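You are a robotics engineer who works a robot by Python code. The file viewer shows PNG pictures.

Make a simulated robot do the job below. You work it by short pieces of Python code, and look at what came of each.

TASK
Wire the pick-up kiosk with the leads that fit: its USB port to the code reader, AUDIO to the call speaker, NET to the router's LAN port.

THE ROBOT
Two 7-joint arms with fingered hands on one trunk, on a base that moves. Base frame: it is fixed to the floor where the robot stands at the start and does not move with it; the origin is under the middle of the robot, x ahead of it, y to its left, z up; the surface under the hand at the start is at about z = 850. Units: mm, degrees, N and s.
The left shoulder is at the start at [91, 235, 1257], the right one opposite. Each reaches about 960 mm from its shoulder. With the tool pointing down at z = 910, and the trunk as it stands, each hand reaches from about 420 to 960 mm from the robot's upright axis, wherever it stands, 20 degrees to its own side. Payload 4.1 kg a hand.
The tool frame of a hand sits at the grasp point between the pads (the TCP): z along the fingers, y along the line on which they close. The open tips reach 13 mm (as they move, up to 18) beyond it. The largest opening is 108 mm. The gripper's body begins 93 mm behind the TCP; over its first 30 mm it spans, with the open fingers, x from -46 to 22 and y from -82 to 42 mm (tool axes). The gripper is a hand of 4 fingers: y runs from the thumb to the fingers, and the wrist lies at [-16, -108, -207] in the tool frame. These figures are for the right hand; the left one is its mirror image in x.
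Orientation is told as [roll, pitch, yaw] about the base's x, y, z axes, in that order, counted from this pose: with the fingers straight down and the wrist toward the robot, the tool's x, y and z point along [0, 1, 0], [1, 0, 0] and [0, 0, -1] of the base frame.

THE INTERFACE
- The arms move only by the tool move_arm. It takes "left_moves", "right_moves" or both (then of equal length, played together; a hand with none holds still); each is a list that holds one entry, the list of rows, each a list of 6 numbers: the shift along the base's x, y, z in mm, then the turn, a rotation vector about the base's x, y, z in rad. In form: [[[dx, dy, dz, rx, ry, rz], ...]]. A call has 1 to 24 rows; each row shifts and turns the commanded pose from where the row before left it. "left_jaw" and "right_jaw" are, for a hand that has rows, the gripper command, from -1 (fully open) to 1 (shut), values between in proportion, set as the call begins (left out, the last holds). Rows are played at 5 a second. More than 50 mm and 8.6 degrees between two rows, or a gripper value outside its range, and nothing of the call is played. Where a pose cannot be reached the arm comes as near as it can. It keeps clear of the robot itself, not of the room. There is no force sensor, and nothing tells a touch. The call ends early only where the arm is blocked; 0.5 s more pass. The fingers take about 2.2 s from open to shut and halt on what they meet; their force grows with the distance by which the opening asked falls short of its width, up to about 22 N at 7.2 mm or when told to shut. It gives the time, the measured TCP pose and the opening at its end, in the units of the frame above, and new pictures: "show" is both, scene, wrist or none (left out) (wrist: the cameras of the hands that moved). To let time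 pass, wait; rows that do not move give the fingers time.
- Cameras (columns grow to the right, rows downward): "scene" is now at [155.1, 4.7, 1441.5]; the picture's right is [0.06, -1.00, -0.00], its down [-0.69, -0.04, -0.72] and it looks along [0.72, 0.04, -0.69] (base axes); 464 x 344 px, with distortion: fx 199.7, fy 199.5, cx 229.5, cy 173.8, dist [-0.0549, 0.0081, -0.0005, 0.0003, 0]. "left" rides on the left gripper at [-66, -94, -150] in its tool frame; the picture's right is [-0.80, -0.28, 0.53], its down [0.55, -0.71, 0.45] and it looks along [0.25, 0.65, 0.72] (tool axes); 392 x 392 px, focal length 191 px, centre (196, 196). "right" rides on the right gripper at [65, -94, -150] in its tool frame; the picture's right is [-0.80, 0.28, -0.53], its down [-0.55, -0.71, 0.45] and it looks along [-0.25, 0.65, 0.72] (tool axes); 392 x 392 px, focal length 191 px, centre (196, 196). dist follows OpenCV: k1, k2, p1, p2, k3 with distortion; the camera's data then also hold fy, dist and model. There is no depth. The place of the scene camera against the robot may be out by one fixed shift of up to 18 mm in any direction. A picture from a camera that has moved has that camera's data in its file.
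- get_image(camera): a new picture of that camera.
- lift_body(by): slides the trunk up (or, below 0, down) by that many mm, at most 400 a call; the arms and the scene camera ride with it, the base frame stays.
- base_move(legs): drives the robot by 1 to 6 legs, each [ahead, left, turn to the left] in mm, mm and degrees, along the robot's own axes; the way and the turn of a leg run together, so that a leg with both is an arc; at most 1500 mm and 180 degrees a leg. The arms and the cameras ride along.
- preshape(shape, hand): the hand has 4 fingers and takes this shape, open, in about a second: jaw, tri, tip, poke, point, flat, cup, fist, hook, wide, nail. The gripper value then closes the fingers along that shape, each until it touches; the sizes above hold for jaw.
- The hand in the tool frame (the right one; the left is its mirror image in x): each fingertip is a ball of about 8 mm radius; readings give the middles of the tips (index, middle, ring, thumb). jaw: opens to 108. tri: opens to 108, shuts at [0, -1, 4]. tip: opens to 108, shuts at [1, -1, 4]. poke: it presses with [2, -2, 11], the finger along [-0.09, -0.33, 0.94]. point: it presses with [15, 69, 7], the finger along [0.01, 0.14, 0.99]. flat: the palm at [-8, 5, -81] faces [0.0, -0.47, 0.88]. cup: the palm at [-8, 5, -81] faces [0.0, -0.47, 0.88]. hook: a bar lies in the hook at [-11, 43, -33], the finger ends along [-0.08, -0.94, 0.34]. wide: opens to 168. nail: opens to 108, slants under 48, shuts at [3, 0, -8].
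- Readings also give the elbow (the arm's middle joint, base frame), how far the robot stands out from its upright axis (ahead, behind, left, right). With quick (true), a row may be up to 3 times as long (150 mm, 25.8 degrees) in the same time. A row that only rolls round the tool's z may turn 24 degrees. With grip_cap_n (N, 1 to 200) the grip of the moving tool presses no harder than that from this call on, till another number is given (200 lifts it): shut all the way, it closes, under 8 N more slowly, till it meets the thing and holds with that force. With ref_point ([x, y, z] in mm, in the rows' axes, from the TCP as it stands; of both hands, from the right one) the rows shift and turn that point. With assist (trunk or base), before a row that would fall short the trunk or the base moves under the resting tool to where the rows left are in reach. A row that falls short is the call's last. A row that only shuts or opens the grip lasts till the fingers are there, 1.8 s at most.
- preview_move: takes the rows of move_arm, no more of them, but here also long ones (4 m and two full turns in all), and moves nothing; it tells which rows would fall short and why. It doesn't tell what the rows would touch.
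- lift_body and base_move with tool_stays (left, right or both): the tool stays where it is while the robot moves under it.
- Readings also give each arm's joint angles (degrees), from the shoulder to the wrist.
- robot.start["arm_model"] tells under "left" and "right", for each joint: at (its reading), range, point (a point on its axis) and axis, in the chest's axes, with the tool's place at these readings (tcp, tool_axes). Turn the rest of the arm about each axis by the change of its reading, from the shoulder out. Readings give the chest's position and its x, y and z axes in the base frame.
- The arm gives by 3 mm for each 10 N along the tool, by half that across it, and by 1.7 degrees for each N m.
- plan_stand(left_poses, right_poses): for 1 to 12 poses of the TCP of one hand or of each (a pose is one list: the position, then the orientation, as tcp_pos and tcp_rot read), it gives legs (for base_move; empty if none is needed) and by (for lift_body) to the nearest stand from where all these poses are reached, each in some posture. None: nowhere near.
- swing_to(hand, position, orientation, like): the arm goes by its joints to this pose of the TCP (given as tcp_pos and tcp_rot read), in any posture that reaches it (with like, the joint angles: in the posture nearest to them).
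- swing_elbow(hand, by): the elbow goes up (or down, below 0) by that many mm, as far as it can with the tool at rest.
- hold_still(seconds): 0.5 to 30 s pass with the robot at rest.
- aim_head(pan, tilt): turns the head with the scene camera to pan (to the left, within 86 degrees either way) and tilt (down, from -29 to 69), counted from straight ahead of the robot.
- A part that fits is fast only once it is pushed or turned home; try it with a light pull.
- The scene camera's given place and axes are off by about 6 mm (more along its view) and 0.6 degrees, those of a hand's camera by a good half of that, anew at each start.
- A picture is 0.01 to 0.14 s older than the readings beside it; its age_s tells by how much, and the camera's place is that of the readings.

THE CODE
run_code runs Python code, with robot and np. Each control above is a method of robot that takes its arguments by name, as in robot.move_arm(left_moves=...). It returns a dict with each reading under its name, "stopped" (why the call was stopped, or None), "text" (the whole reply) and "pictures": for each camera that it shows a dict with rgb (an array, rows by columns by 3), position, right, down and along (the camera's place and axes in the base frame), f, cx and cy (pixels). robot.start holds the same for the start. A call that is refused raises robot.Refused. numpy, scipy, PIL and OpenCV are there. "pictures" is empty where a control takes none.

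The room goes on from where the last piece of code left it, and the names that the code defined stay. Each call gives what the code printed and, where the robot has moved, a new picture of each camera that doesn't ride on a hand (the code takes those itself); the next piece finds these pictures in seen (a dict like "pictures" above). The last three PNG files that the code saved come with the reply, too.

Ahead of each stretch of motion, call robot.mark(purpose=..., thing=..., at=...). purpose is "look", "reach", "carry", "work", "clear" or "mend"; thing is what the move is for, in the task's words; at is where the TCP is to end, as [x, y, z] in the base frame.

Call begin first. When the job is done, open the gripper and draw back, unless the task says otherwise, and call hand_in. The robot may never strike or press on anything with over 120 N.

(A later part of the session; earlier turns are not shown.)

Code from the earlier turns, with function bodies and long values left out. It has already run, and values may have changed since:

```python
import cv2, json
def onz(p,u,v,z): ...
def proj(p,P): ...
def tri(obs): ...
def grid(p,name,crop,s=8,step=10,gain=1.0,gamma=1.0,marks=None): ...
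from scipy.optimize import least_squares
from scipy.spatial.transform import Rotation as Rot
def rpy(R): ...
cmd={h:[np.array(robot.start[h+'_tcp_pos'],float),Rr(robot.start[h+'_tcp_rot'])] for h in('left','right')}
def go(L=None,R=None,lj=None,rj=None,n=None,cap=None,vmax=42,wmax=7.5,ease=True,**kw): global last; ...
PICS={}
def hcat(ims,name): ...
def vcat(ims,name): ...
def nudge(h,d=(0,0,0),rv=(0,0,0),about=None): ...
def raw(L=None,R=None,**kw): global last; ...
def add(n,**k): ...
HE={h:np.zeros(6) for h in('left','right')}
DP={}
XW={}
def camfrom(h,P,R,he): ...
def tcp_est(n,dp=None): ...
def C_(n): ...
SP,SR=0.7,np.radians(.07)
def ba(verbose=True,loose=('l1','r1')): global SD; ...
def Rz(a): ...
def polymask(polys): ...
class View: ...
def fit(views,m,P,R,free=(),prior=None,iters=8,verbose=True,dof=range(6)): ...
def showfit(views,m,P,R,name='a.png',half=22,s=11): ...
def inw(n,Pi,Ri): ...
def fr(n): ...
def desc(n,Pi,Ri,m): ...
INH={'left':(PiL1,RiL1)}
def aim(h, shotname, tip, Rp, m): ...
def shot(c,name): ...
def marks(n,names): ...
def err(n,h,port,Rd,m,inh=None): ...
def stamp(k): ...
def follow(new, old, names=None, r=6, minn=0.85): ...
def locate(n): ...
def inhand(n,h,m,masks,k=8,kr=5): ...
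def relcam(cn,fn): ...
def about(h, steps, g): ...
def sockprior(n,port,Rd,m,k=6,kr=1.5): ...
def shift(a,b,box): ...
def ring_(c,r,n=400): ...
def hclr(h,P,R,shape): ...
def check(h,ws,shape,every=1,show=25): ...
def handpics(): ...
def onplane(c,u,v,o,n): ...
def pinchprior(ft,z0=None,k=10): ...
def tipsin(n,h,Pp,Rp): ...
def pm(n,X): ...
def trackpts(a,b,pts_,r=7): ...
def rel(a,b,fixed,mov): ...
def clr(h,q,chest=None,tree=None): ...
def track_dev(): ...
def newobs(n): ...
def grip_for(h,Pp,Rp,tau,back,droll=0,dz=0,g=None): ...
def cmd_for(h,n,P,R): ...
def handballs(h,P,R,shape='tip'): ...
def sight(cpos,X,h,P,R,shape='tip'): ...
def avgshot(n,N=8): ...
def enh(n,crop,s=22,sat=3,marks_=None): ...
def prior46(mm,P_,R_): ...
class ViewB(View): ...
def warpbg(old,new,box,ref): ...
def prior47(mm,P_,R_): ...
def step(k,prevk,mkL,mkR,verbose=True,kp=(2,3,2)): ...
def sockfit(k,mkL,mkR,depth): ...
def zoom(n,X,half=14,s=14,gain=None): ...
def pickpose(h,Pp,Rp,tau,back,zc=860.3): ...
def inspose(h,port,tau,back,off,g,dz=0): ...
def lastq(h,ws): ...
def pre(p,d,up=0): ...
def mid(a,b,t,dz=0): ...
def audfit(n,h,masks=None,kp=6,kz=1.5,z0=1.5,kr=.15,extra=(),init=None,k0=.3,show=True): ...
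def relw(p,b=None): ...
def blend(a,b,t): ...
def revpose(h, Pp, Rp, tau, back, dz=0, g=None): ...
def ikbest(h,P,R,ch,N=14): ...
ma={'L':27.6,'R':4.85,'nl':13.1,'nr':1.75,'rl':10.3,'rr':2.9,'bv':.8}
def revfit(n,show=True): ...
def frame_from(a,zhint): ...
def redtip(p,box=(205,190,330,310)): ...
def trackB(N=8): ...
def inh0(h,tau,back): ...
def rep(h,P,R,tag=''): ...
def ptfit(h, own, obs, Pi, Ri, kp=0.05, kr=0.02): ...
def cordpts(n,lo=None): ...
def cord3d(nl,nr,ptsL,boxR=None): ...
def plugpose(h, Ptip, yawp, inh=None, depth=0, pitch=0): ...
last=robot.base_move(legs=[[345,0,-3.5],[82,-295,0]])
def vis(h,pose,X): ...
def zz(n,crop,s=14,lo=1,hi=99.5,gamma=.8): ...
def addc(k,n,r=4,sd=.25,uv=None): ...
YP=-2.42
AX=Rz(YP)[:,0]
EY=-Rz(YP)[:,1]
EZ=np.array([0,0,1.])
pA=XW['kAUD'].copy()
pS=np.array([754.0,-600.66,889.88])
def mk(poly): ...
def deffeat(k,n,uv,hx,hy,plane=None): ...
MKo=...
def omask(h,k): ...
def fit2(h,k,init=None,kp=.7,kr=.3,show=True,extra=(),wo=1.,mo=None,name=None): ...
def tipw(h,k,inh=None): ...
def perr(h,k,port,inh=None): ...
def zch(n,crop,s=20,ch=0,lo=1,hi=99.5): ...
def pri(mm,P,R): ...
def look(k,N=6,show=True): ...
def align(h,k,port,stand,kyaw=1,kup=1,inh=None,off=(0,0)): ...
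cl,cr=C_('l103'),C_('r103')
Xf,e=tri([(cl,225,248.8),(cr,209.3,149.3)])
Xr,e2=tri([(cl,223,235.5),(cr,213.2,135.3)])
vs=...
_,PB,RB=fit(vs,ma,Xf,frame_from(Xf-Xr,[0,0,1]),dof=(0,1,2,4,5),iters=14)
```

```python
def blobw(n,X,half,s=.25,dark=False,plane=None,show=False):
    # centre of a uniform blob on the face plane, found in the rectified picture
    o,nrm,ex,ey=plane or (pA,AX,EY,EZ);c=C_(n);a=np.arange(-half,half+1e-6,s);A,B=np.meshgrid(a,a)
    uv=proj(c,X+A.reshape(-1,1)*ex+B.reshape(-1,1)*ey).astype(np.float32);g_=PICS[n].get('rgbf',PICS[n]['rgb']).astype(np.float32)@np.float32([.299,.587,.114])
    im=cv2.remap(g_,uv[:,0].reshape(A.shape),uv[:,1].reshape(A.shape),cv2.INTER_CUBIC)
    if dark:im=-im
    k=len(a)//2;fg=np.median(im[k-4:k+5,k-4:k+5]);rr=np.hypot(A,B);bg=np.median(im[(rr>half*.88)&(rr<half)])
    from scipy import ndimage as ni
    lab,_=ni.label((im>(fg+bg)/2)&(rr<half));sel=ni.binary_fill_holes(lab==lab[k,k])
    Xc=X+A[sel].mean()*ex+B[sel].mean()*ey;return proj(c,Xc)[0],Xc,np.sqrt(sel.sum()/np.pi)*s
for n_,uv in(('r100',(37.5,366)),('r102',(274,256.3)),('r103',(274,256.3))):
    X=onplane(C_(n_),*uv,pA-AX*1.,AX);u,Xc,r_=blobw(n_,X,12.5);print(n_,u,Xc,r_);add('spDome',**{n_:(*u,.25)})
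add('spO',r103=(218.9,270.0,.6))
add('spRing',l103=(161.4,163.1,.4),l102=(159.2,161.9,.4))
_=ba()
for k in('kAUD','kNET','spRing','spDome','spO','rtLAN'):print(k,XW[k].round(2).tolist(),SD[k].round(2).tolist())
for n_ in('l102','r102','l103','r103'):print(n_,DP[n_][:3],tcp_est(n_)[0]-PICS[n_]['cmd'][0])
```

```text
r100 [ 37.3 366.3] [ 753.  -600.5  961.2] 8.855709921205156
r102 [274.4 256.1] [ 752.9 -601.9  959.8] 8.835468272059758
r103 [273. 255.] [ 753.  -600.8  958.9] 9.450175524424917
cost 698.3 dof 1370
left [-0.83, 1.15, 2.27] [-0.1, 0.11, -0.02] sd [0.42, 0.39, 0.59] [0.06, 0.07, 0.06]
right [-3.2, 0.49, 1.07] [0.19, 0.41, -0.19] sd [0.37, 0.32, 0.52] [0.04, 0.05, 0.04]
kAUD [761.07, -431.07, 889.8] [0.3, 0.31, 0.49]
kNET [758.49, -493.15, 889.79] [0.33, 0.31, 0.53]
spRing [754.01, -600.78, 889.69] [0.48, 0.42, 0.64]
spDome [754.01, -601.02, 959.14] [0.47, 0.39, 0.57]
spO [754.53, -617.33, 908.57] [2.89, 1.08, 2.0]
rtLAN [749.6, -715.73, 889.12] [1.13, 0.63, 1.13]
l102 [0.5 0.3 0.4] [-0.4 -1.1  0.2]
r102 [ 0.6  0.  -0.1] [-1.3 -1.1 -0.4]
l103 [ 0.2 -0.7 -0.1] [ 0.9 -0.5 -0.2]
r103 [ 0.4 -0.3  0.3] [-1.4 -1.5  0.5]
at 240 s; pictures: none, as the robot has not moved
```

```python
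add('spDome',r103=(274.4,256.1,.25));_=ba(verbose=False)
for k in('kAUD','spRing','spDome'):print(k,XW[k].round(2).tolist(),SD[k].round(2).tolist())
pA=XW['kAUD'].copy();pN=XW['kNET'].copy();pS=XW['spRing'].copy()
print(tcp_est('r102')[0],tcp_est('r103')[0],cmd['right'][0])
Pi,Ri=INH['right']
Pa_,Ra_=ptfit('right','r103',[('r103',-37.9,182.0,221.8),('r103',-27.6,187.0,228.2),('l103',-37.9,173.3,136.7),('l103',12.6,161.9,161.3),('l103',0,164.9,154.3),('l102',-37.9,175.7,136.6),('l102',12.6,161.0,158.6),('l102',0,164.5,153.2)],Pi,Ri,kp=.3,kr=.3)
rep('right',Pa_,Ra_);perr('right','103',pS,(Pa_,Ra_));perr('right','103',pS)
vv=[View('r103',MKo['right'],fr('r103'),rgb=PICS['r103']['rgbf']),View('l103',omask('right','103')+[[(150,150),(160,150),(160.5,165),(150,165)],[(170,152),(176,152),(176,159),(170,159)]],fr('r103'),rgb=PICS['l103']['rgbf']),View('l102',omask('right','102'),fr('r102'),rgb=PICS['l102']['rgbf'])]
def pri(mm,P,R): return np.r_[(P-Pa_)*1.5,Rot.from_matrix(Ra_.T@R).as_rotvec()*57*1]
_,Pb_,Rb_=fit(vv,ma,Pa_,Ra_,prior=pri,dof=(0,1,2,4,5),iters=20,verbose=False);rep('right',Pb_,Rb_);perr('right','103',pS,(Pb_,Rb_))
showfit(vv,ma,Pb_,Rb_,half=22,s=11)
```

```text
kAUD [761.07, -431.08, 889.8] [0.3, 0.31, 0.49]
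spRing [753.97, -600.87, 889.79] [0.48, 0.42, 0.64]
spDome [754.01, -601.22, 959.62] [0.47, 0.39, 0.56]
[ 716.  -597.5  892.9] [ 716.  -597.3  893. ] [ 717.4 -596.3  893. ]
res [ 0.6 -0.4  0.2  0.7  1.  -1.   0.5 -0.9  0.3  0.4  0.5 -0.3 -0.7  0.6
 -0.5  0.7]
 right tau 30.9 yaw -5.5 tips [[-21.9, 11.3, -1.0], [-20.4, -10.3, 1.8]] front [-17.1  -3.7  15. ] tip [-28.3  -4.9  21.7]
right tip-port [-2.8, -3.87, -1.16] yaw -7.0 up -0.5
right tip-port [-4.29, 0.79, -0.0] yaw 0.0 up 0.1
 right tau 27.5 yaw 0.3 tips [[-19.3, 10.3, -1.8], [-19.8, -11.4, 1.0]] front [-16.8  -0.5  12.5] tip [-28.4  -0.4  18.5]
right tip-port [-4.15, 0.68, 1.66] yaw -1.1 up 2.9
at 240 s; pictures: a.png
```

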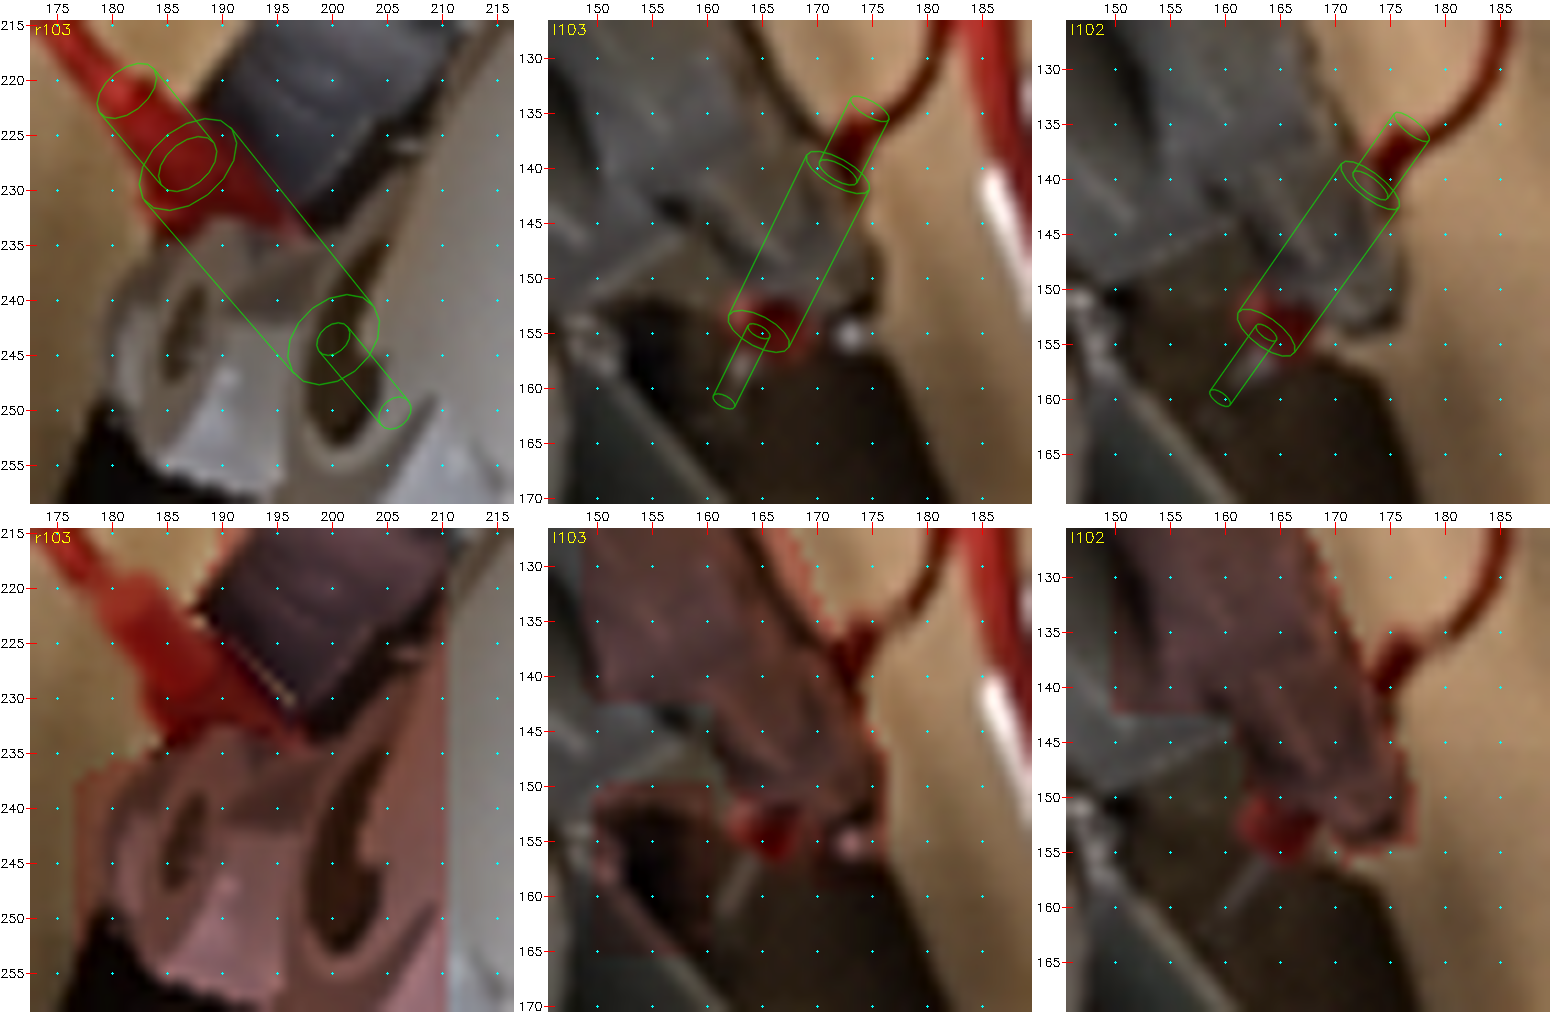

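```python
A_=Rz(YP)
def onY(n,uv,port,y): return (A_.T@(onplane(C_(n),*uv,port+A_[:,1]*y,A_[:,1])-port)).round(2).tolist()
for y in(-2,0,2):
    print(y,'tip',onY('l103',(161.85,161.4),pS,y),onY('l102',(160.8,158.9),pS,y),'front',onY('l103',(164.9,154.5),pS,y),onY('l102',(164.4,153.3),pS,y),'end',onY('l103',(174.0,136.0),pS,y),onY('l102',(176.5,136.2),pS,y))
for x in(-46,-44,-42): 
    print(x,[(A_.T@(onplane(C_('r103'),*uv,pS+A_[:,0]*(x+dx),A_[:,0])-pS)).round(2).tolist() for uv,dx in(((182.2,221.8),-10.3),((187.0,228.3),0))])
hcat([zz('l102',(152,128,184,168),22,gamma=.6,hi=96),zz('r103',(174,213,202,239),30)],'a.png')
```

```text
-2 tip [-2.26, -2.0, -0.13] [-5.23, -2.0, -0.75] front [-16.23, -2.0, -0.35] [-17.24, -2.0, -0.95] end [-51.02, -2.0, -2.23] [-52.01, -2.0, -3.06]
0 tip [-3.47, 0.0, 0.68] [-6.38, 0.0, 0.21] front [-17.34, -0.0, 0.47] [-18.3, 0.0, 0.01] end [-51.87, 0.0, -1.41] [-52.8, -0.0, -2.08]
2 tip [-4.68, 2.0, 1.49] [-7.53, 2.0, 1.16] front [-18.44, 2.0, 1.28] [-19.35, 2.0, 0.96] end [-52.71, 2.0, -0.58] [-53.58, 2.0, -1.11]
-46 [[-56.3, -0.34, 1.56], [-46.0, -0.23, 1.06]]
-44 [[-54.3, 1.23, -0.2], [-44.0, 1.21, -0.55]]
-42 [[-52.3, 2.79, -1.95], [-42.0, 2.65, -2.17]]
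at 240 s; pictures: a.png
```

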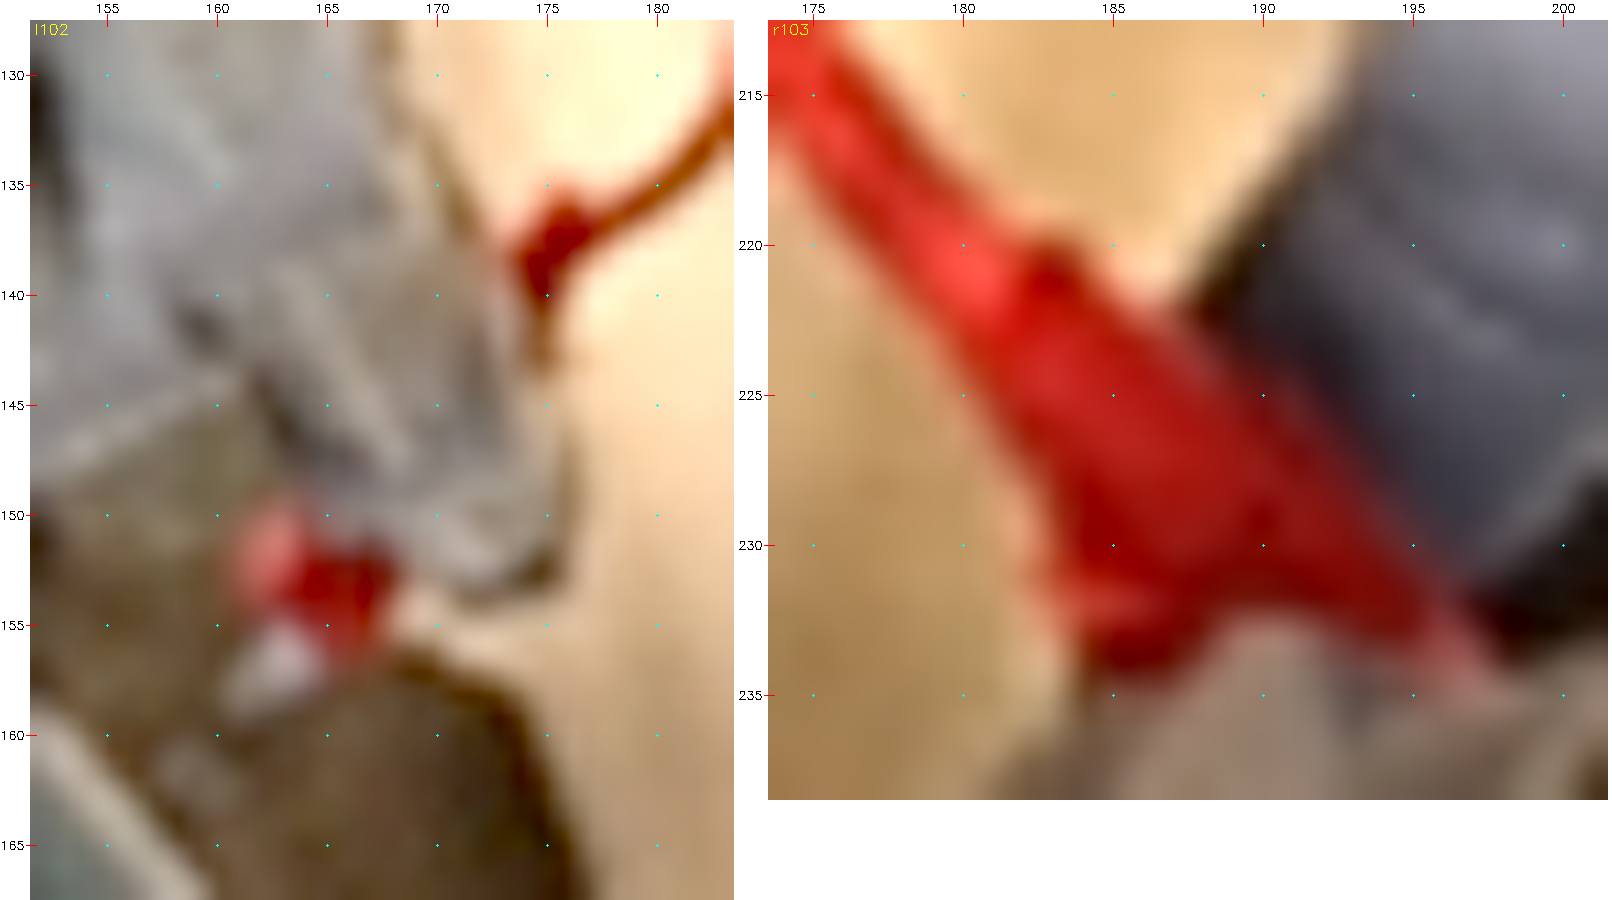

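```python
Pt,Rt_=fr('r103');aw=A_@np.array([1,np.radians(-3),np.radians(1.5)]);aw/=np.linalg.norm(aw)
tw=pS+A_@np.array([-3.2,-0.8,0.2]);INH['right']=(Rt_.T@(tw-aw*13.1-Pt),Rt_.T@frame_from(aw,[0,0,1]));rep('right',*INH['right'])
d,rv,g=align('right','103',pS,1.3,kyaw=.7,kup=.3,off=(-.2,0));ws=nudge('right',d,rv,g);print(d,rv)
robot.mark(purpose='work',thing='audio plug into the speaker port',at=ws[0][0].round().tolist())
go(R=ws,n=2);print(last['right_fingertips'])
def lookS(k,N=12):
    stamp(k);avgshot('l'+k,N);avgshot('r'+k,6);newobs('l'+k);newobs('r'+k)
    n_='r'+k;u,Xc,r_=blobw(n_,XW['spDome'],11.3);print('dome',u,r_)
    if r_<9.1:add('spDome',**{n_:(*u,.25)})
    locate('l'+k);locate('r'+k)
lookS('104');perr('right','104',pS)
hcat([zz('l104',(148,130,182,170),18,gamma=.6,hi=90),zch('l104',(150,148,172,170),30,'y',hi=90),zz('r104',(174,213,202,239),20)],'a.png')
```

```text
right tau 28.9 yaw -1.5 tips [[-20.5, 10.7, -1.1], [-20.4, -11.0, 1.6]] front [-17.1  -1.5  14. ] tip [-28.6  -1.9  20.3]
right tip-port [-3.2, -0.8, 0.2] yaw -3.0 up 1.5
[ 1.9  0.5 -0.2] [0.  0.4 2.1]
right n 2 pos [ 719.4 -597.2  894.2] rot [-30.0, -0.4, 88.3] err [ 0.2 -0.1  1.1] [ 0.4 -0.4 -0. ] w 5.2
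[[1.2, 9.7, 5.2], [-8.3, -2.7, -63.2], [-26.5, -5.4, -70.4], [0.2, -12.0, 2.5]]
dome [273.3 254.8] 9.393163555297516
l104 6 dp [ 0.3 -0.7 -0.2] rms 0.36 tcp-cmd [ 0.9 -0.5 -0.7]
r104 1 dp [-0.1 -0.9 -0.3] rms 0.13 tcp-cmd [-0.5 -0.9  0.3]
right tip-port [-0.51, 0.08, 0.27] yaw -0.7 up 1.1
at 241 s; pictures: scene, a.png
```

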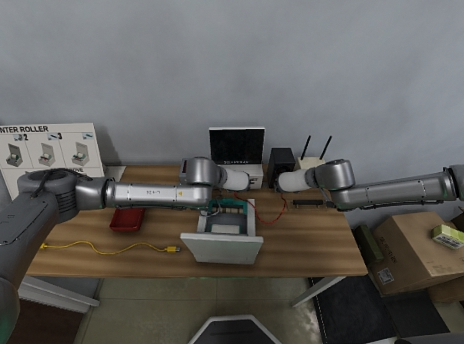

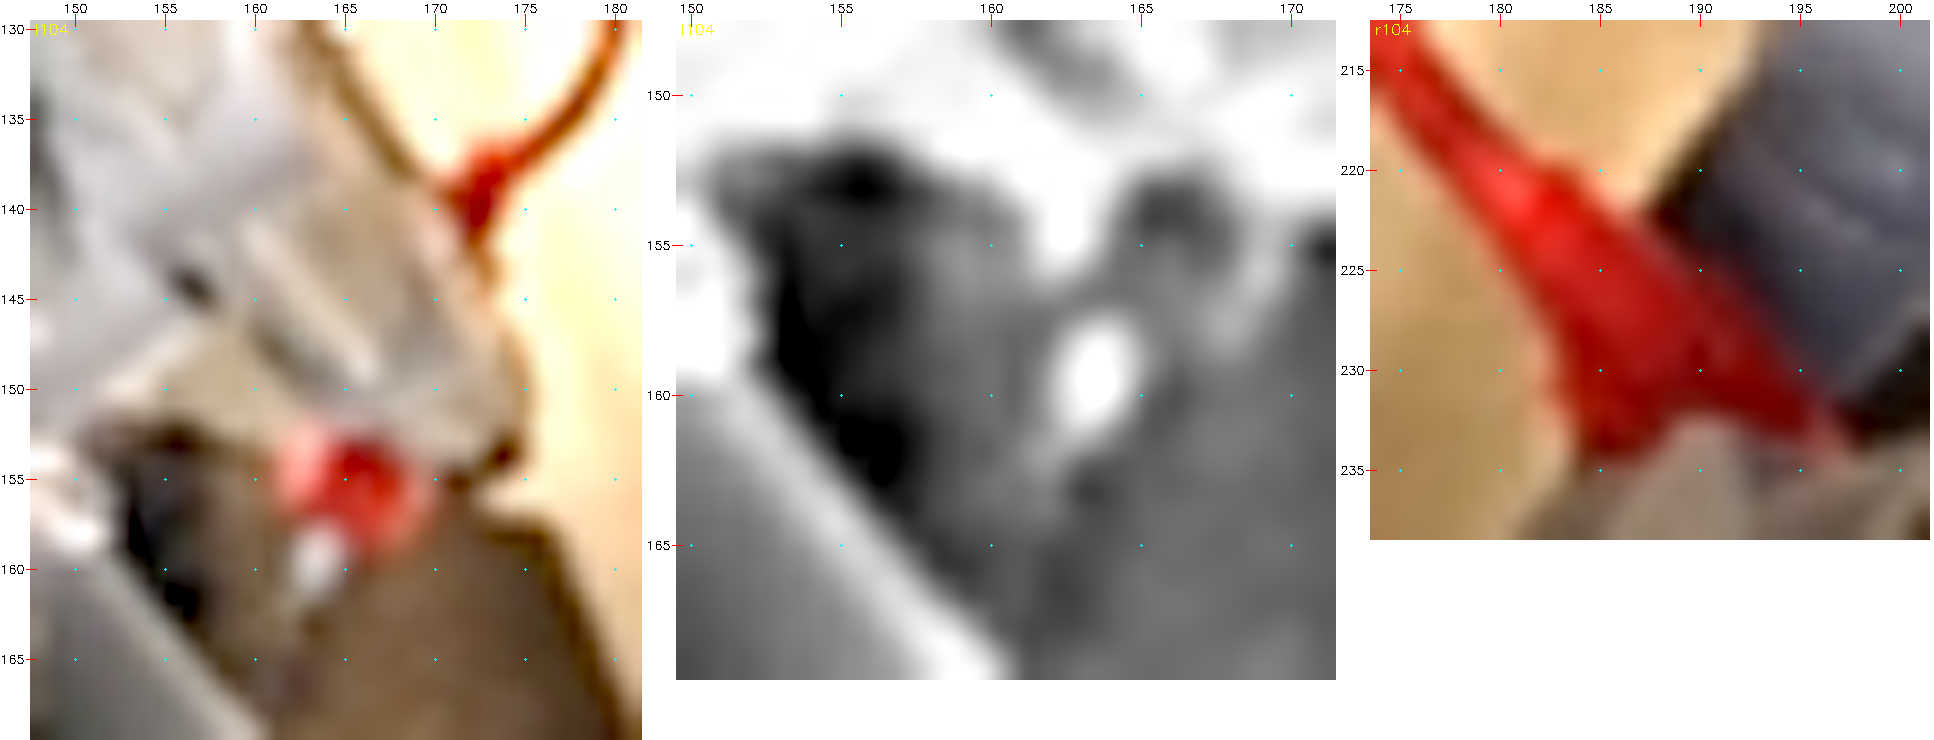

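```python
raw(R=[list(AX*1.75),list(AX*1.75)])
def domefix(n_):
    # the disc's centre from its lower-left rim, clear of the thumb
    c=C_(n_);g_=PICS[n_]['rgbf']@np.float32([.299,.587,.114]);X=XW['spDome'];pts_=[]
    for th in np.radians(np.arange(-110,111,10)):
        dv=np.cos(th)*EY+np.sin(th)*EZ;r_=np.arange(6,11.5,.1);uv=proj(c,X+r_[:,None]*dv).astype(np.float32)
        v=cv2.remap(g_,uv[None,:,0],uv[None,:,1],cv2.INTER_CUBIC)[0];t=(v[:8].mean()+v[-8:].mean())/2;i=np.argmax(v<t)
        pts_.append((np.cos(th),np.sin(th),r_[i]))
    p=np.array(pts_);s=np.linalg.lstsq(np.c_[p[:,:2],np.ones(len(p))],p[:,2],rcond=None)[0]
    u=proj(c,X+s[0]*EY+s[1]*EZ)[0];add('spDome',**{n_:(*u,.2)});return u,s
def lookS(k,N=12):
    stamp(k);avgshot('l'+k,N);avgshot('r'+k,6);newobs('l'+k);newobs('r'+k);print(domefix('r'+k));locate('l'+k);locate('r'+k)
print(domefix('r103'),domefix('r104'));locate('r104');perr('right','104',pS)
lookS('105');perr('right','105',pS)
hcat([zz('l105',(148,130,182,170),18,gamma=.6,hi=90),zch('l105',(150,148,172,170),30,'y',hi=90),zz('r105',(174,213,202,239),20)],'a.png')
```

```text
right pos [ 721.6 -600.   892.2] rot [-30.0, -0.3, 88.3] err [-1.1 -2.8 -0.9] [ 0.3 -0.4 -0. ] w 5.2 [[1.2, 9.7, 5.2], [0.2, -12.0, 2.5]]
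(array([273.6, 256. ]), array([-0.1, -0.5,  9.1])) (array([274.1, 255.9]), array([0.9, 0.5, 8.7]))
r104 2 dp [-0.4 -0.4 -0.7] rms 1.27 tcp-cmd [-0.9 -0.4 -0.1]
right tip-port [-0.84, 0.58, -0.08] yaw -0.7 up 1.1
(array([274.1, 254. ]), array([1.2, 0.3, 8.3]))
l105 6 dp [ 0.2 -0.8 -0.2] rms 0.35 tcp-cmd [ 0.8 -0.5 -0.6]
r105 2 dp [-0.6  0.5 -0.1] rms 1.47 tcp-cmd [-2.8 -1.4 -0.4]
right tip-port [0.77, -0.56, -0.34] yaw -0.8 up 1.1
at 242 s; pictures: scene, a.png
```

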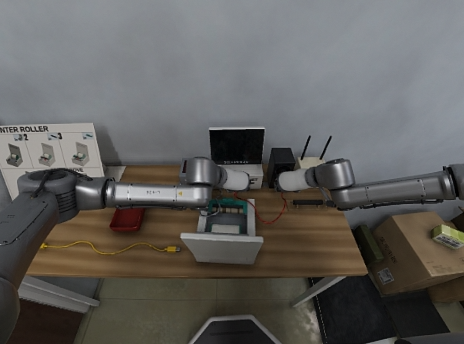

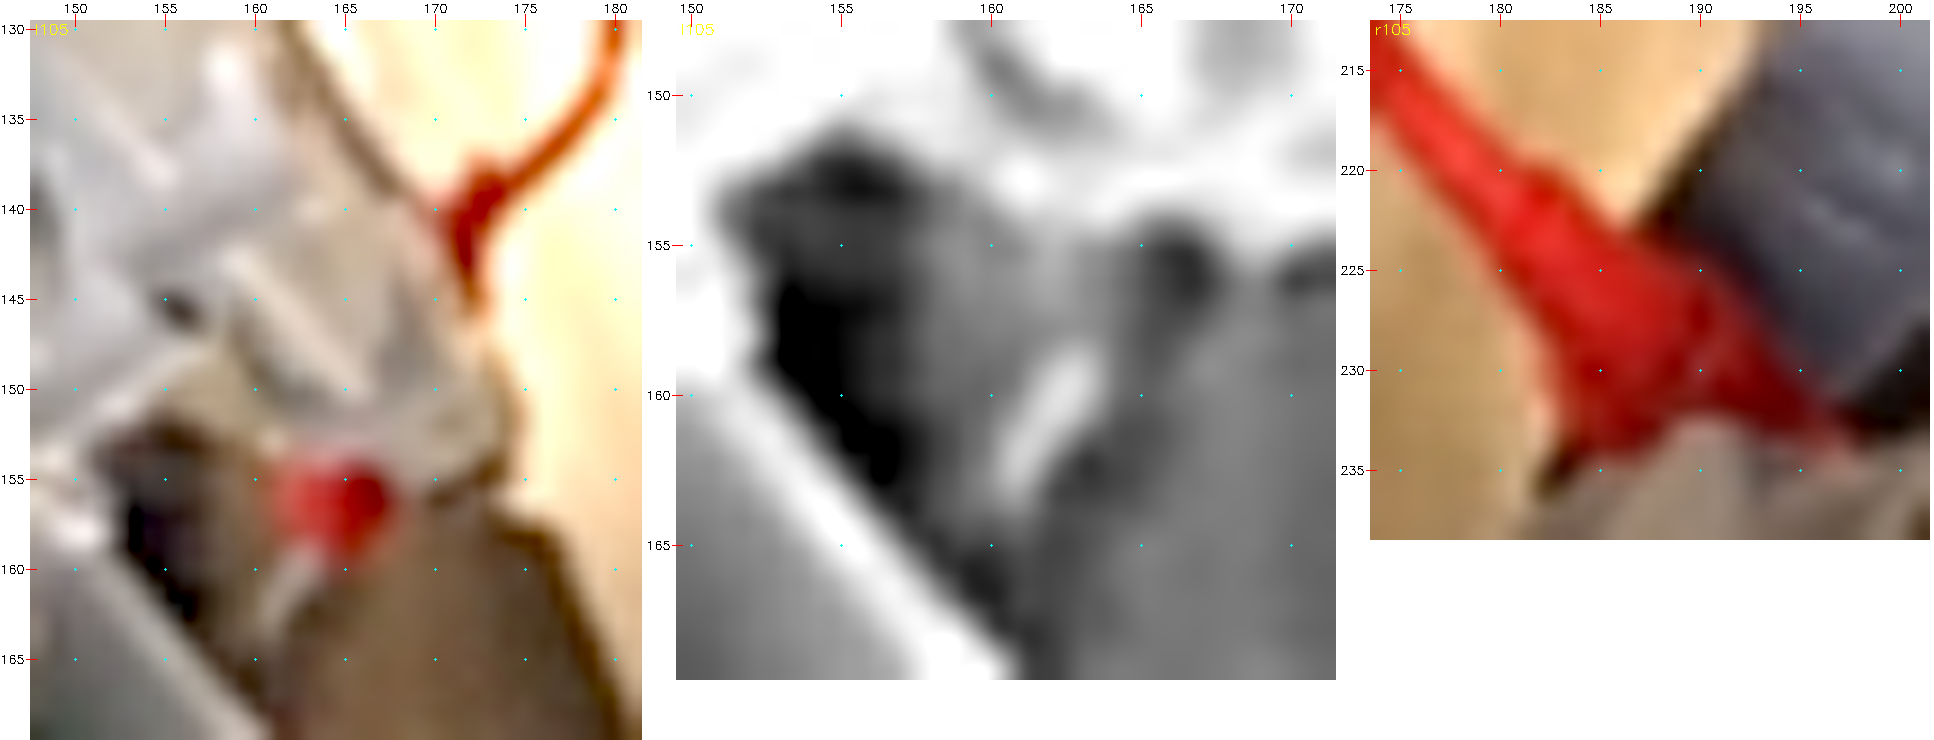

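```python
def gf(n): return (PICS[n].get('rgbf',PICS[n]['rgb']).astype(np.float32)@np.float32([.299,.587,.114]))
def trk(a,b,uv,r=7,guess=(0,0),ch=None):
    ga,gb=(gf(a),gf(b)) if ch is None else (ch(a),ch(b));u0=np.array(uv,float)
    A=cv2.getRectSubPix(ga,(2*r+1,2*r+1),tuple(u0));B=cv2.getRectSubPix(gb,(2*r+11,2*r+11),tuple(u0+guess))
    A=cv2.resize(A,None,fx=6,fy=6,interpolation=cv2.INTER_CUBIC);B=cv2.resize(B,None,fx=6,fy=6,interpolation=cv2.INTER_CUBIC)
    R_=cv2.matchTemplate(B,A,cv2.TM_CCOEFF_NORMED);j,i=np.unravel_index(R_.argmax(),R_.shape)
    if min(i,j)<1 or max(i,j)>59:return None,0
    di=(R_[j,i+1]-R_[j,i-1])/2/(2*R_[j,i]-R_[j,i+1]-R_[j,i-1]);dj=(R_[j+1,i]-R_[j-1,i])/2/(2*R_[j,i]-R_[j+1,i]-R_[j-1,i])
    return np.array(guess)+(np.array([i+di,j+dj])-30)/6,float(R_.max())
def reloc(new,ref,pts_,r=7,verbose=True):
    # place picture `new` by features (3D points) tracked from the nearby placed picture `ref`
    h=PICS[new]['cam'];c0=C_(ref);c1=C_(new);X=[];U=[]
    for P in pts_:
        u0=proj(c0,P)[0];u1=proj(c1,P)[0]
        if min(u0.min(),u1.min())<r+5 or max(u0.max(),u1.max())>386-r:continue
        d,q=trk(ref,new,u0,r,tuple(u1-u0))
        if q>.9:X.append(P);U.append(u0+d)
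    X=np.array(X);U=np.array(U)
    def f(dp): return np.r_[((proj(camfrom(h,*tcp_est(new,dp),HE[h]),X)-U)/.2).ravel(),dp[:3]/1.2,dp[3:]/SR]
    s=least_squares(f,np.zeros(6),loss='soft_l1',f_scale=2,x_scale=[1,1,1,.003,.003,.003]);DP[new]=s.x
    if verbose:print(new,len(X),'rms',np.sqrt((s.fun[:-6]**2).mean()).round(2),'moved',(A_.T@(tcp_est(new)[0]-tcp_est(ref)[0])).round(2),'tcp-cmd',(A_.T@(tcp_est(new)[0]-PICS[new]['cmd'][0])).round(2))
c3=C_('r103')
FR=[onz(c3,*u,z) for u,z in[((172,301),854),((170,331),854),((175,315),854),((167,283),853),((133,240),881),((121,246),881),((100,258),868),((105,209),853),((171,128),853),((224,106),923),((147,341),853),((184,376),905),((218,349),935),((334,337),1000)]]+[XW['spDome'],onplane(c3,219,272,pA,AX)]
for n_ in('r102','r104','r105'):reloc(n_,'r103',FR)
perr('right','104',pS);perr('right','105',pS)
for a,b in(('l103','l104'),('l104','l105')):
    print([(u,np.round(trk(a,b,u,r_)[0],2).tolist()) for u,r_ in(((140,100),8),((122,115),8),((165,147),6),((173,138),4))])
print([np.round(trk('r104','r105',u,5)[0],2) for u in((184,224),(186,244),(200,214))])
print(proj(C_('l105'),pS+AX)-proj(C_('l105'),pS),proj(C_('l105'),pS+A_[:,1])-proj(C_('l105'),pS),proj(C_('l105'),pS+EZ)-proj(C_('l105'),pS))
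```

```text
r102 14 rms 0.97 moved [ 0.1 -0.1 -0.5] tcp-cmd [-1.2 -1.1 -0.4]
r104 12 rms 2.39 moved [ 2.3 -0.  -0.6] tcp-cmd [-0.8 -0.4 -0.7]
r105 11 rms 3.0 moved [ 4.9 -1.1 -0.7] tcp-cmd [-1.8 -1.5 -0.8]
right tip-port [-0.82, 0.48, -0.58] yaw -0.9 up 1.2
right tip-port [1.75, -0.66, -0.67] yaw -1.0 up 1.3
[((140, 100), [-1.22, 1.41]), ((122, 115), [-0.6, 0.16]), ((165, 147), [-0.22, 0.82]), ((173, 138), [-0.66, 1.07])]
[((140, 100), [-0.33, 2.15]), ((122, 115), [-0.5, 2.01]), ((165, 147), [-0.7, 1.24]), ((173, 138), [-0.39, 1.16])]
[array([-0.3,  0.3]), array([ 0., -0.]), array([ 0., -0.])]
[[-0.2  0.5]] [[0.1 0.4]] [[-0.6 -0.1]]
at 242 s; pictures: none, as the robot has not moved
```

```python
raw(R=[list(A_@[1.25,.35,.1]),list(A_@[1.25,.35,.1])])
def lookS(k,ref,N=12):
    stamp(k);avgshot('l'+k,N);avgshot('r'+k,6);DP['l'+k]=np.r_[tcp_est('l103')[0]-tcp_est('l'+k)[0],Rot.from_matrix(tcp_est('l103')[1]@tcp_est('l'+k)[1].T).as_rotvec()];reloc('r'+k,'r'+ref,FR)
    perr('right',k,pS)
    print('hand in left view',[np.round(trk('l'+ref,'l'+k,u+proj(C_('l103'),tcp_est('r'+ref)[0])[0]-proj(C_('l103'),tcp_est('r104')[0])[0],r_)[0],2).tolist() for u,r_ in((np.array([165,147.]),6),(np.array([173,139.]),4))],'plug in own view',np.round(trk('r104','r'+k,(184,224),5)[0],2))
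    hcat([zz('l'+k,(148,130,182,170),18,gamma=.6,hi=90),zch('l'+k,(150,148,172,170),30,'y',hi=90),zz('r'+k,(174,213,202,239),20)],'a.png')
lookS('106','105')
```

```text
right pos [ 722.8 -597.8  892.8] rot [-29.9, -0.2, 88.4] err [-2.4 -1.2 -0.5] [ 0.2 -0.3  0.1] w 6.1 [[1.4, 9.1, 4.2], [0.4, -12.4, 3.0]]
r106 15 rms 2.43 moved [ 1.7  0.2 -0.2] tcp-cmd [-2.6 -2.  -1.2]
right tip-port [3.43, -0.42, -0.88] yaw -0.9 up 1.2
hand in left view [[-0.48, 0.76], [-0.6, 0.7]] plug in own view [-0.6  1. ]
at 243 s; pictures: scene, a.png
```

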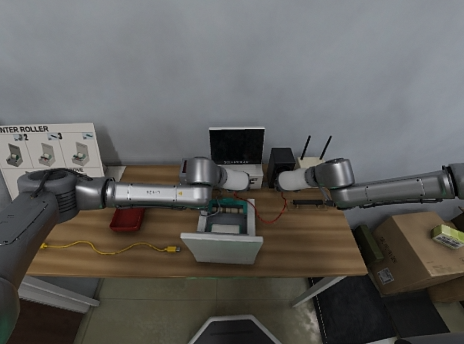

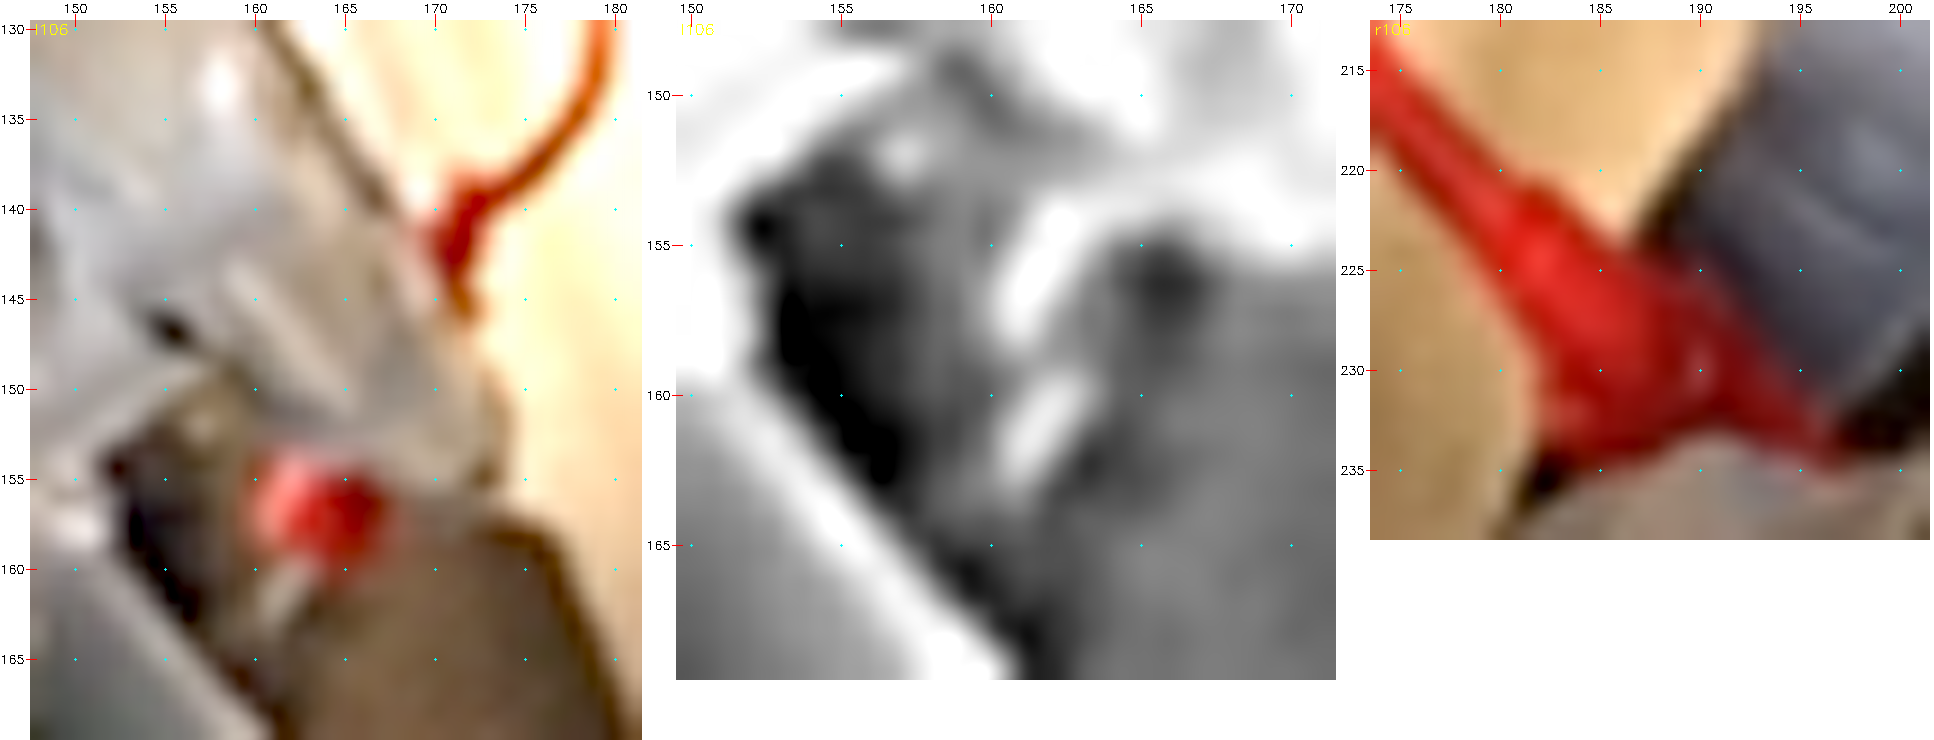

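```python
raw(R=[list(A_@[2,-.25,0]),list(A_@[2,-.25,0])])
lookS('107','106')
```

```text
right pos [ 726.8 -597.3  891.9] rot [-29.8, -0.3, 88.4] err [-2.4 -0.  -1.4] [ 0.3 -0.2  0.1] w 6.4 [[0.8, 7.6, 3.9], [0.4, -12.4, 3.0]]
r107 14 rms 3.68 moved [ 3.5  0.4 -0.6] tcp-cmd [-3.1 -1.1 -1.8]
right tip-port [6.91, 0.0, -1.53] yaw -0.9 up 1.1
hand in left view [[-0.68, 2.24], [-0.32, 2.24]] plug in own view [-0.6  1. ]
at 243 s; pictures: scene, a.png
```

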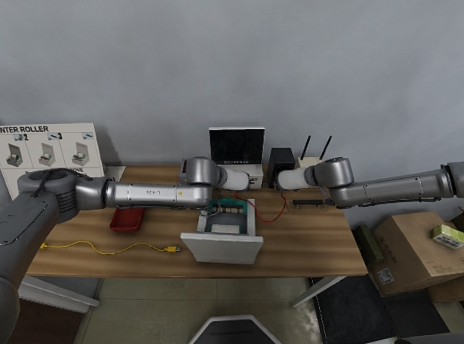

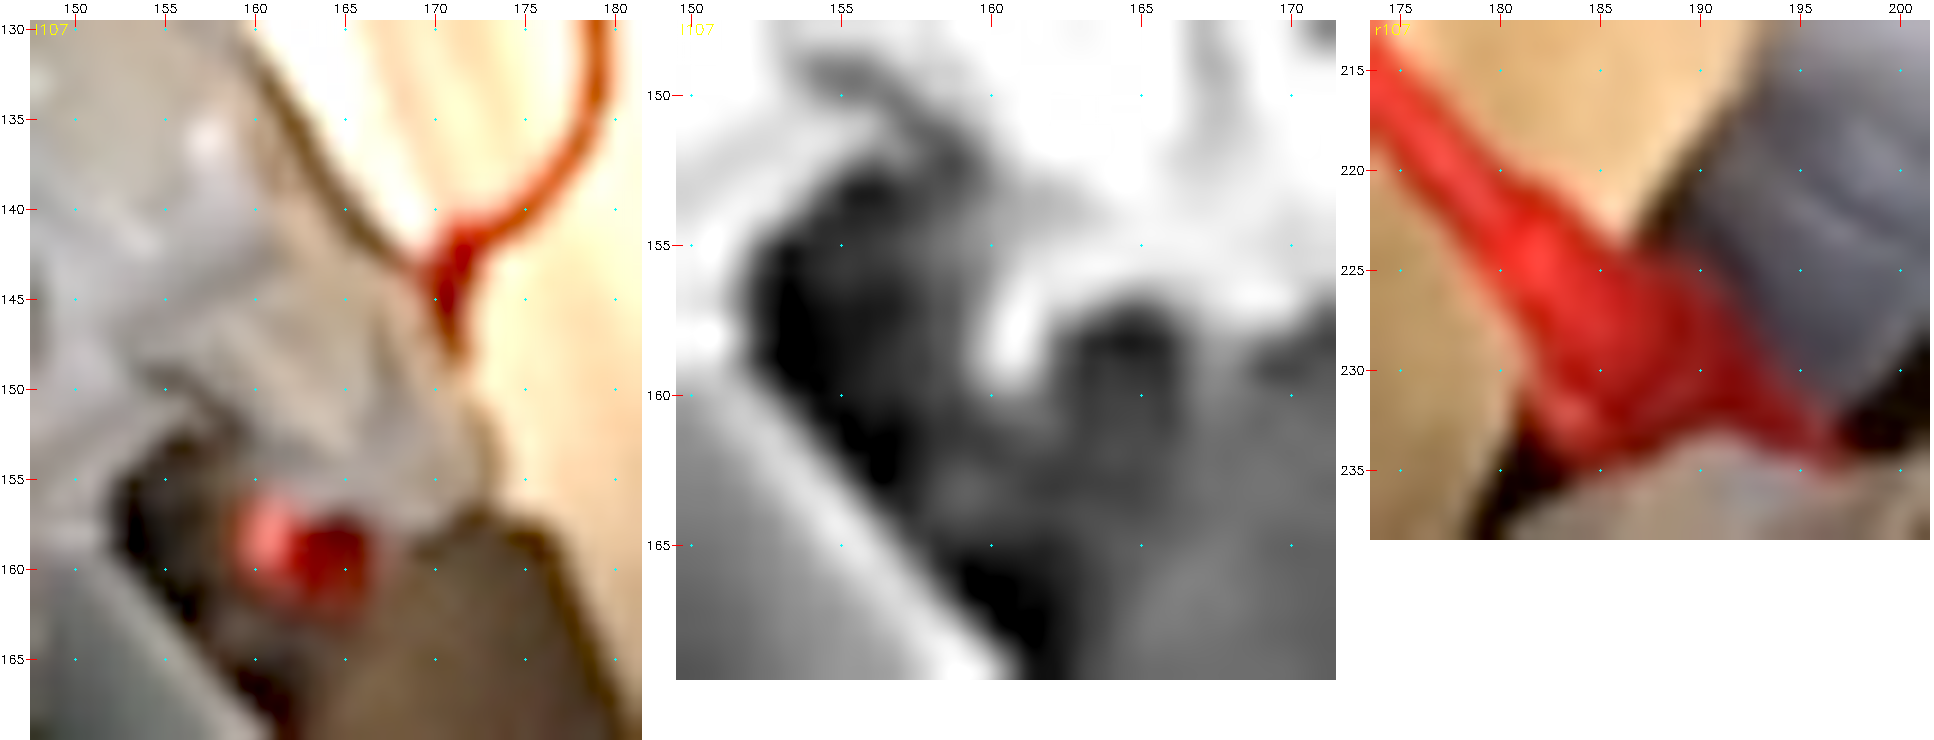

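```python
raw(R=[list(A_@[2.2,-.1,.25])]*3)
lookS('108','107')
```

```text
right pos [ 730.7 -598.8  893.4] rot [-29.8, -0.4, 88.3] err [-5.1 -0.9 -0.6] [ 0.4 -0.2 -0. ] w 7.3 [[0.8, 7.6, 3.9], [0.4, -12.4, 3.0]]
r108 13 rms 5.2 moved [3.3 0.3 0.7] tcp-cmd [-6.4 -0.4 -1.8]
right tip-port [10.19, 0.37, -0.83] yaw -0.9 up 1.1
hand in left view [[-1.45, 2.86], [-1.05, 1.47]] plug in own view [-0.9 -0.2]
at 245 s; pictures: scene, a.png
```

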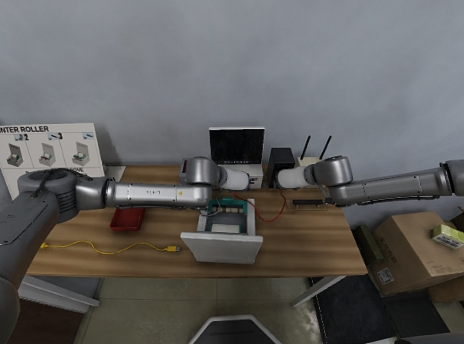

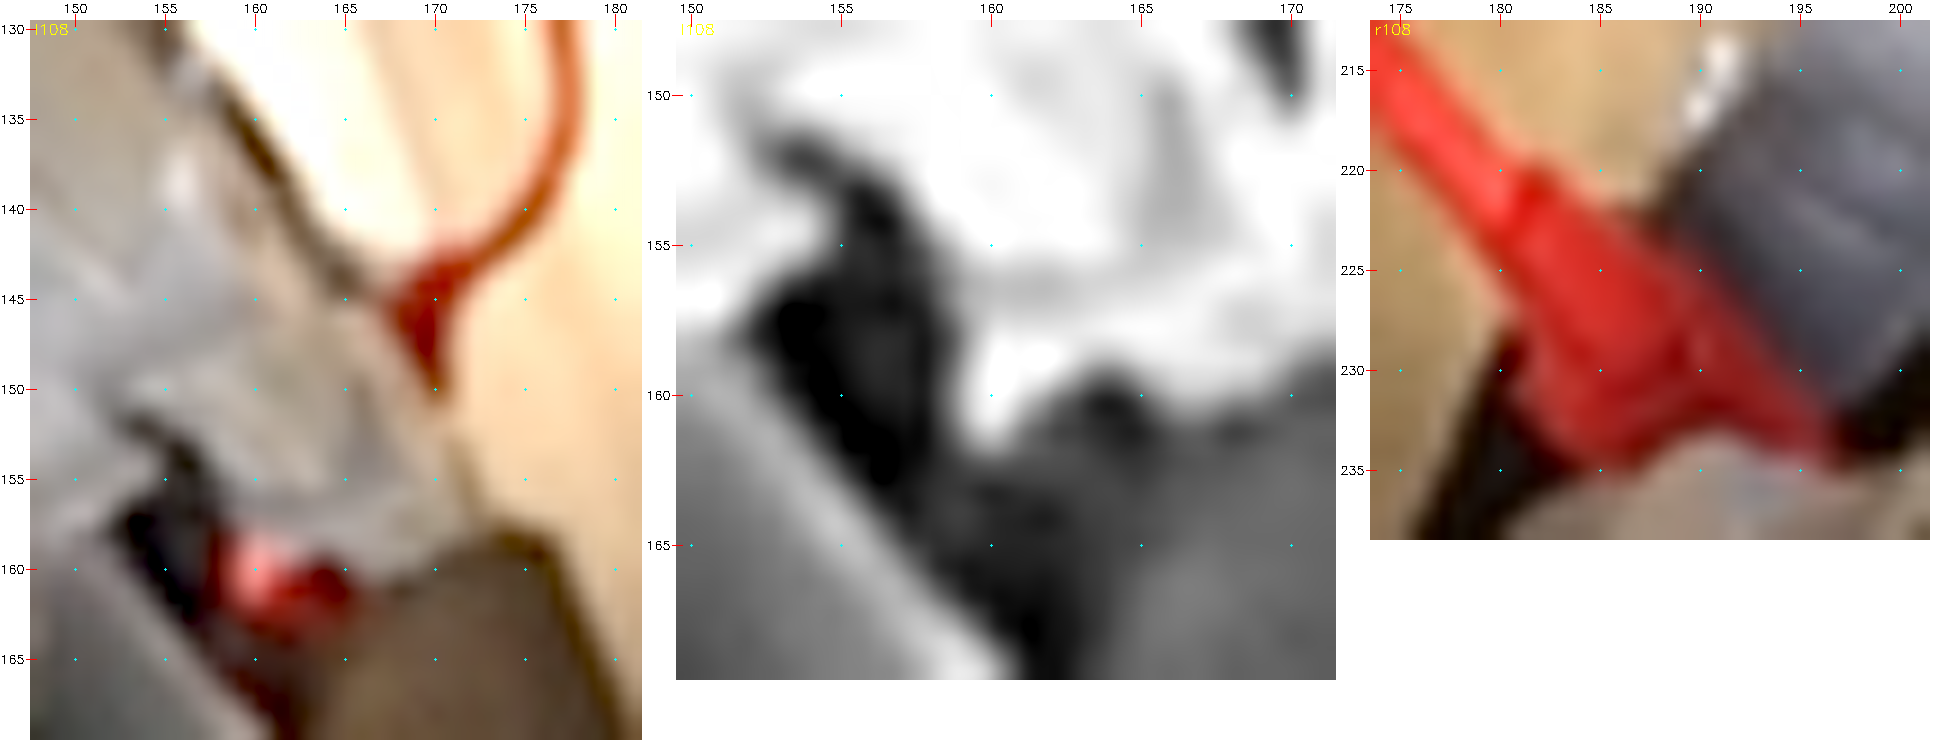

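```python
raw(R=[list(A_@[-4,0,0])])
raw(R=[[0,0,0],[0,0,0]],right_jaw=1,grip_cap_n=22)
lookS('109','108')
```

```text
right pos [ 730.  -598.9  894. ] rot [-29.8, -0.3, 88.4] err [-1.8 -1.2 -0. ] [ 0.3 -0.2  0.1] w 7.3 [[0.8, 7.6, 3.9], [0.4, -12.4, 3.0]]
right pos [ 729.5 -599.7  893.4] rot [-29.8, -0.3, 88.3] err [-2.3 -2.  -0.6] [ 0.3 -0.2 -0. ] w 4.7 [[2.4, 9.0, 4.1], [1.0, -11.9, 2.7]]
r109 15 rms 2.09 moved [-0.5 -0.5  0.5] tcp-cmd [-2.9 -0.9 -1.2]
right tip-port [9.72, -0.16, -0.3] yaw -1.0 up 1.1
hand in left view [[0.11, -1.03], [-0.09, -0.29]] plug in own view [-0.7 -0.7]
at 246 s; pictures: scene, a.png
```

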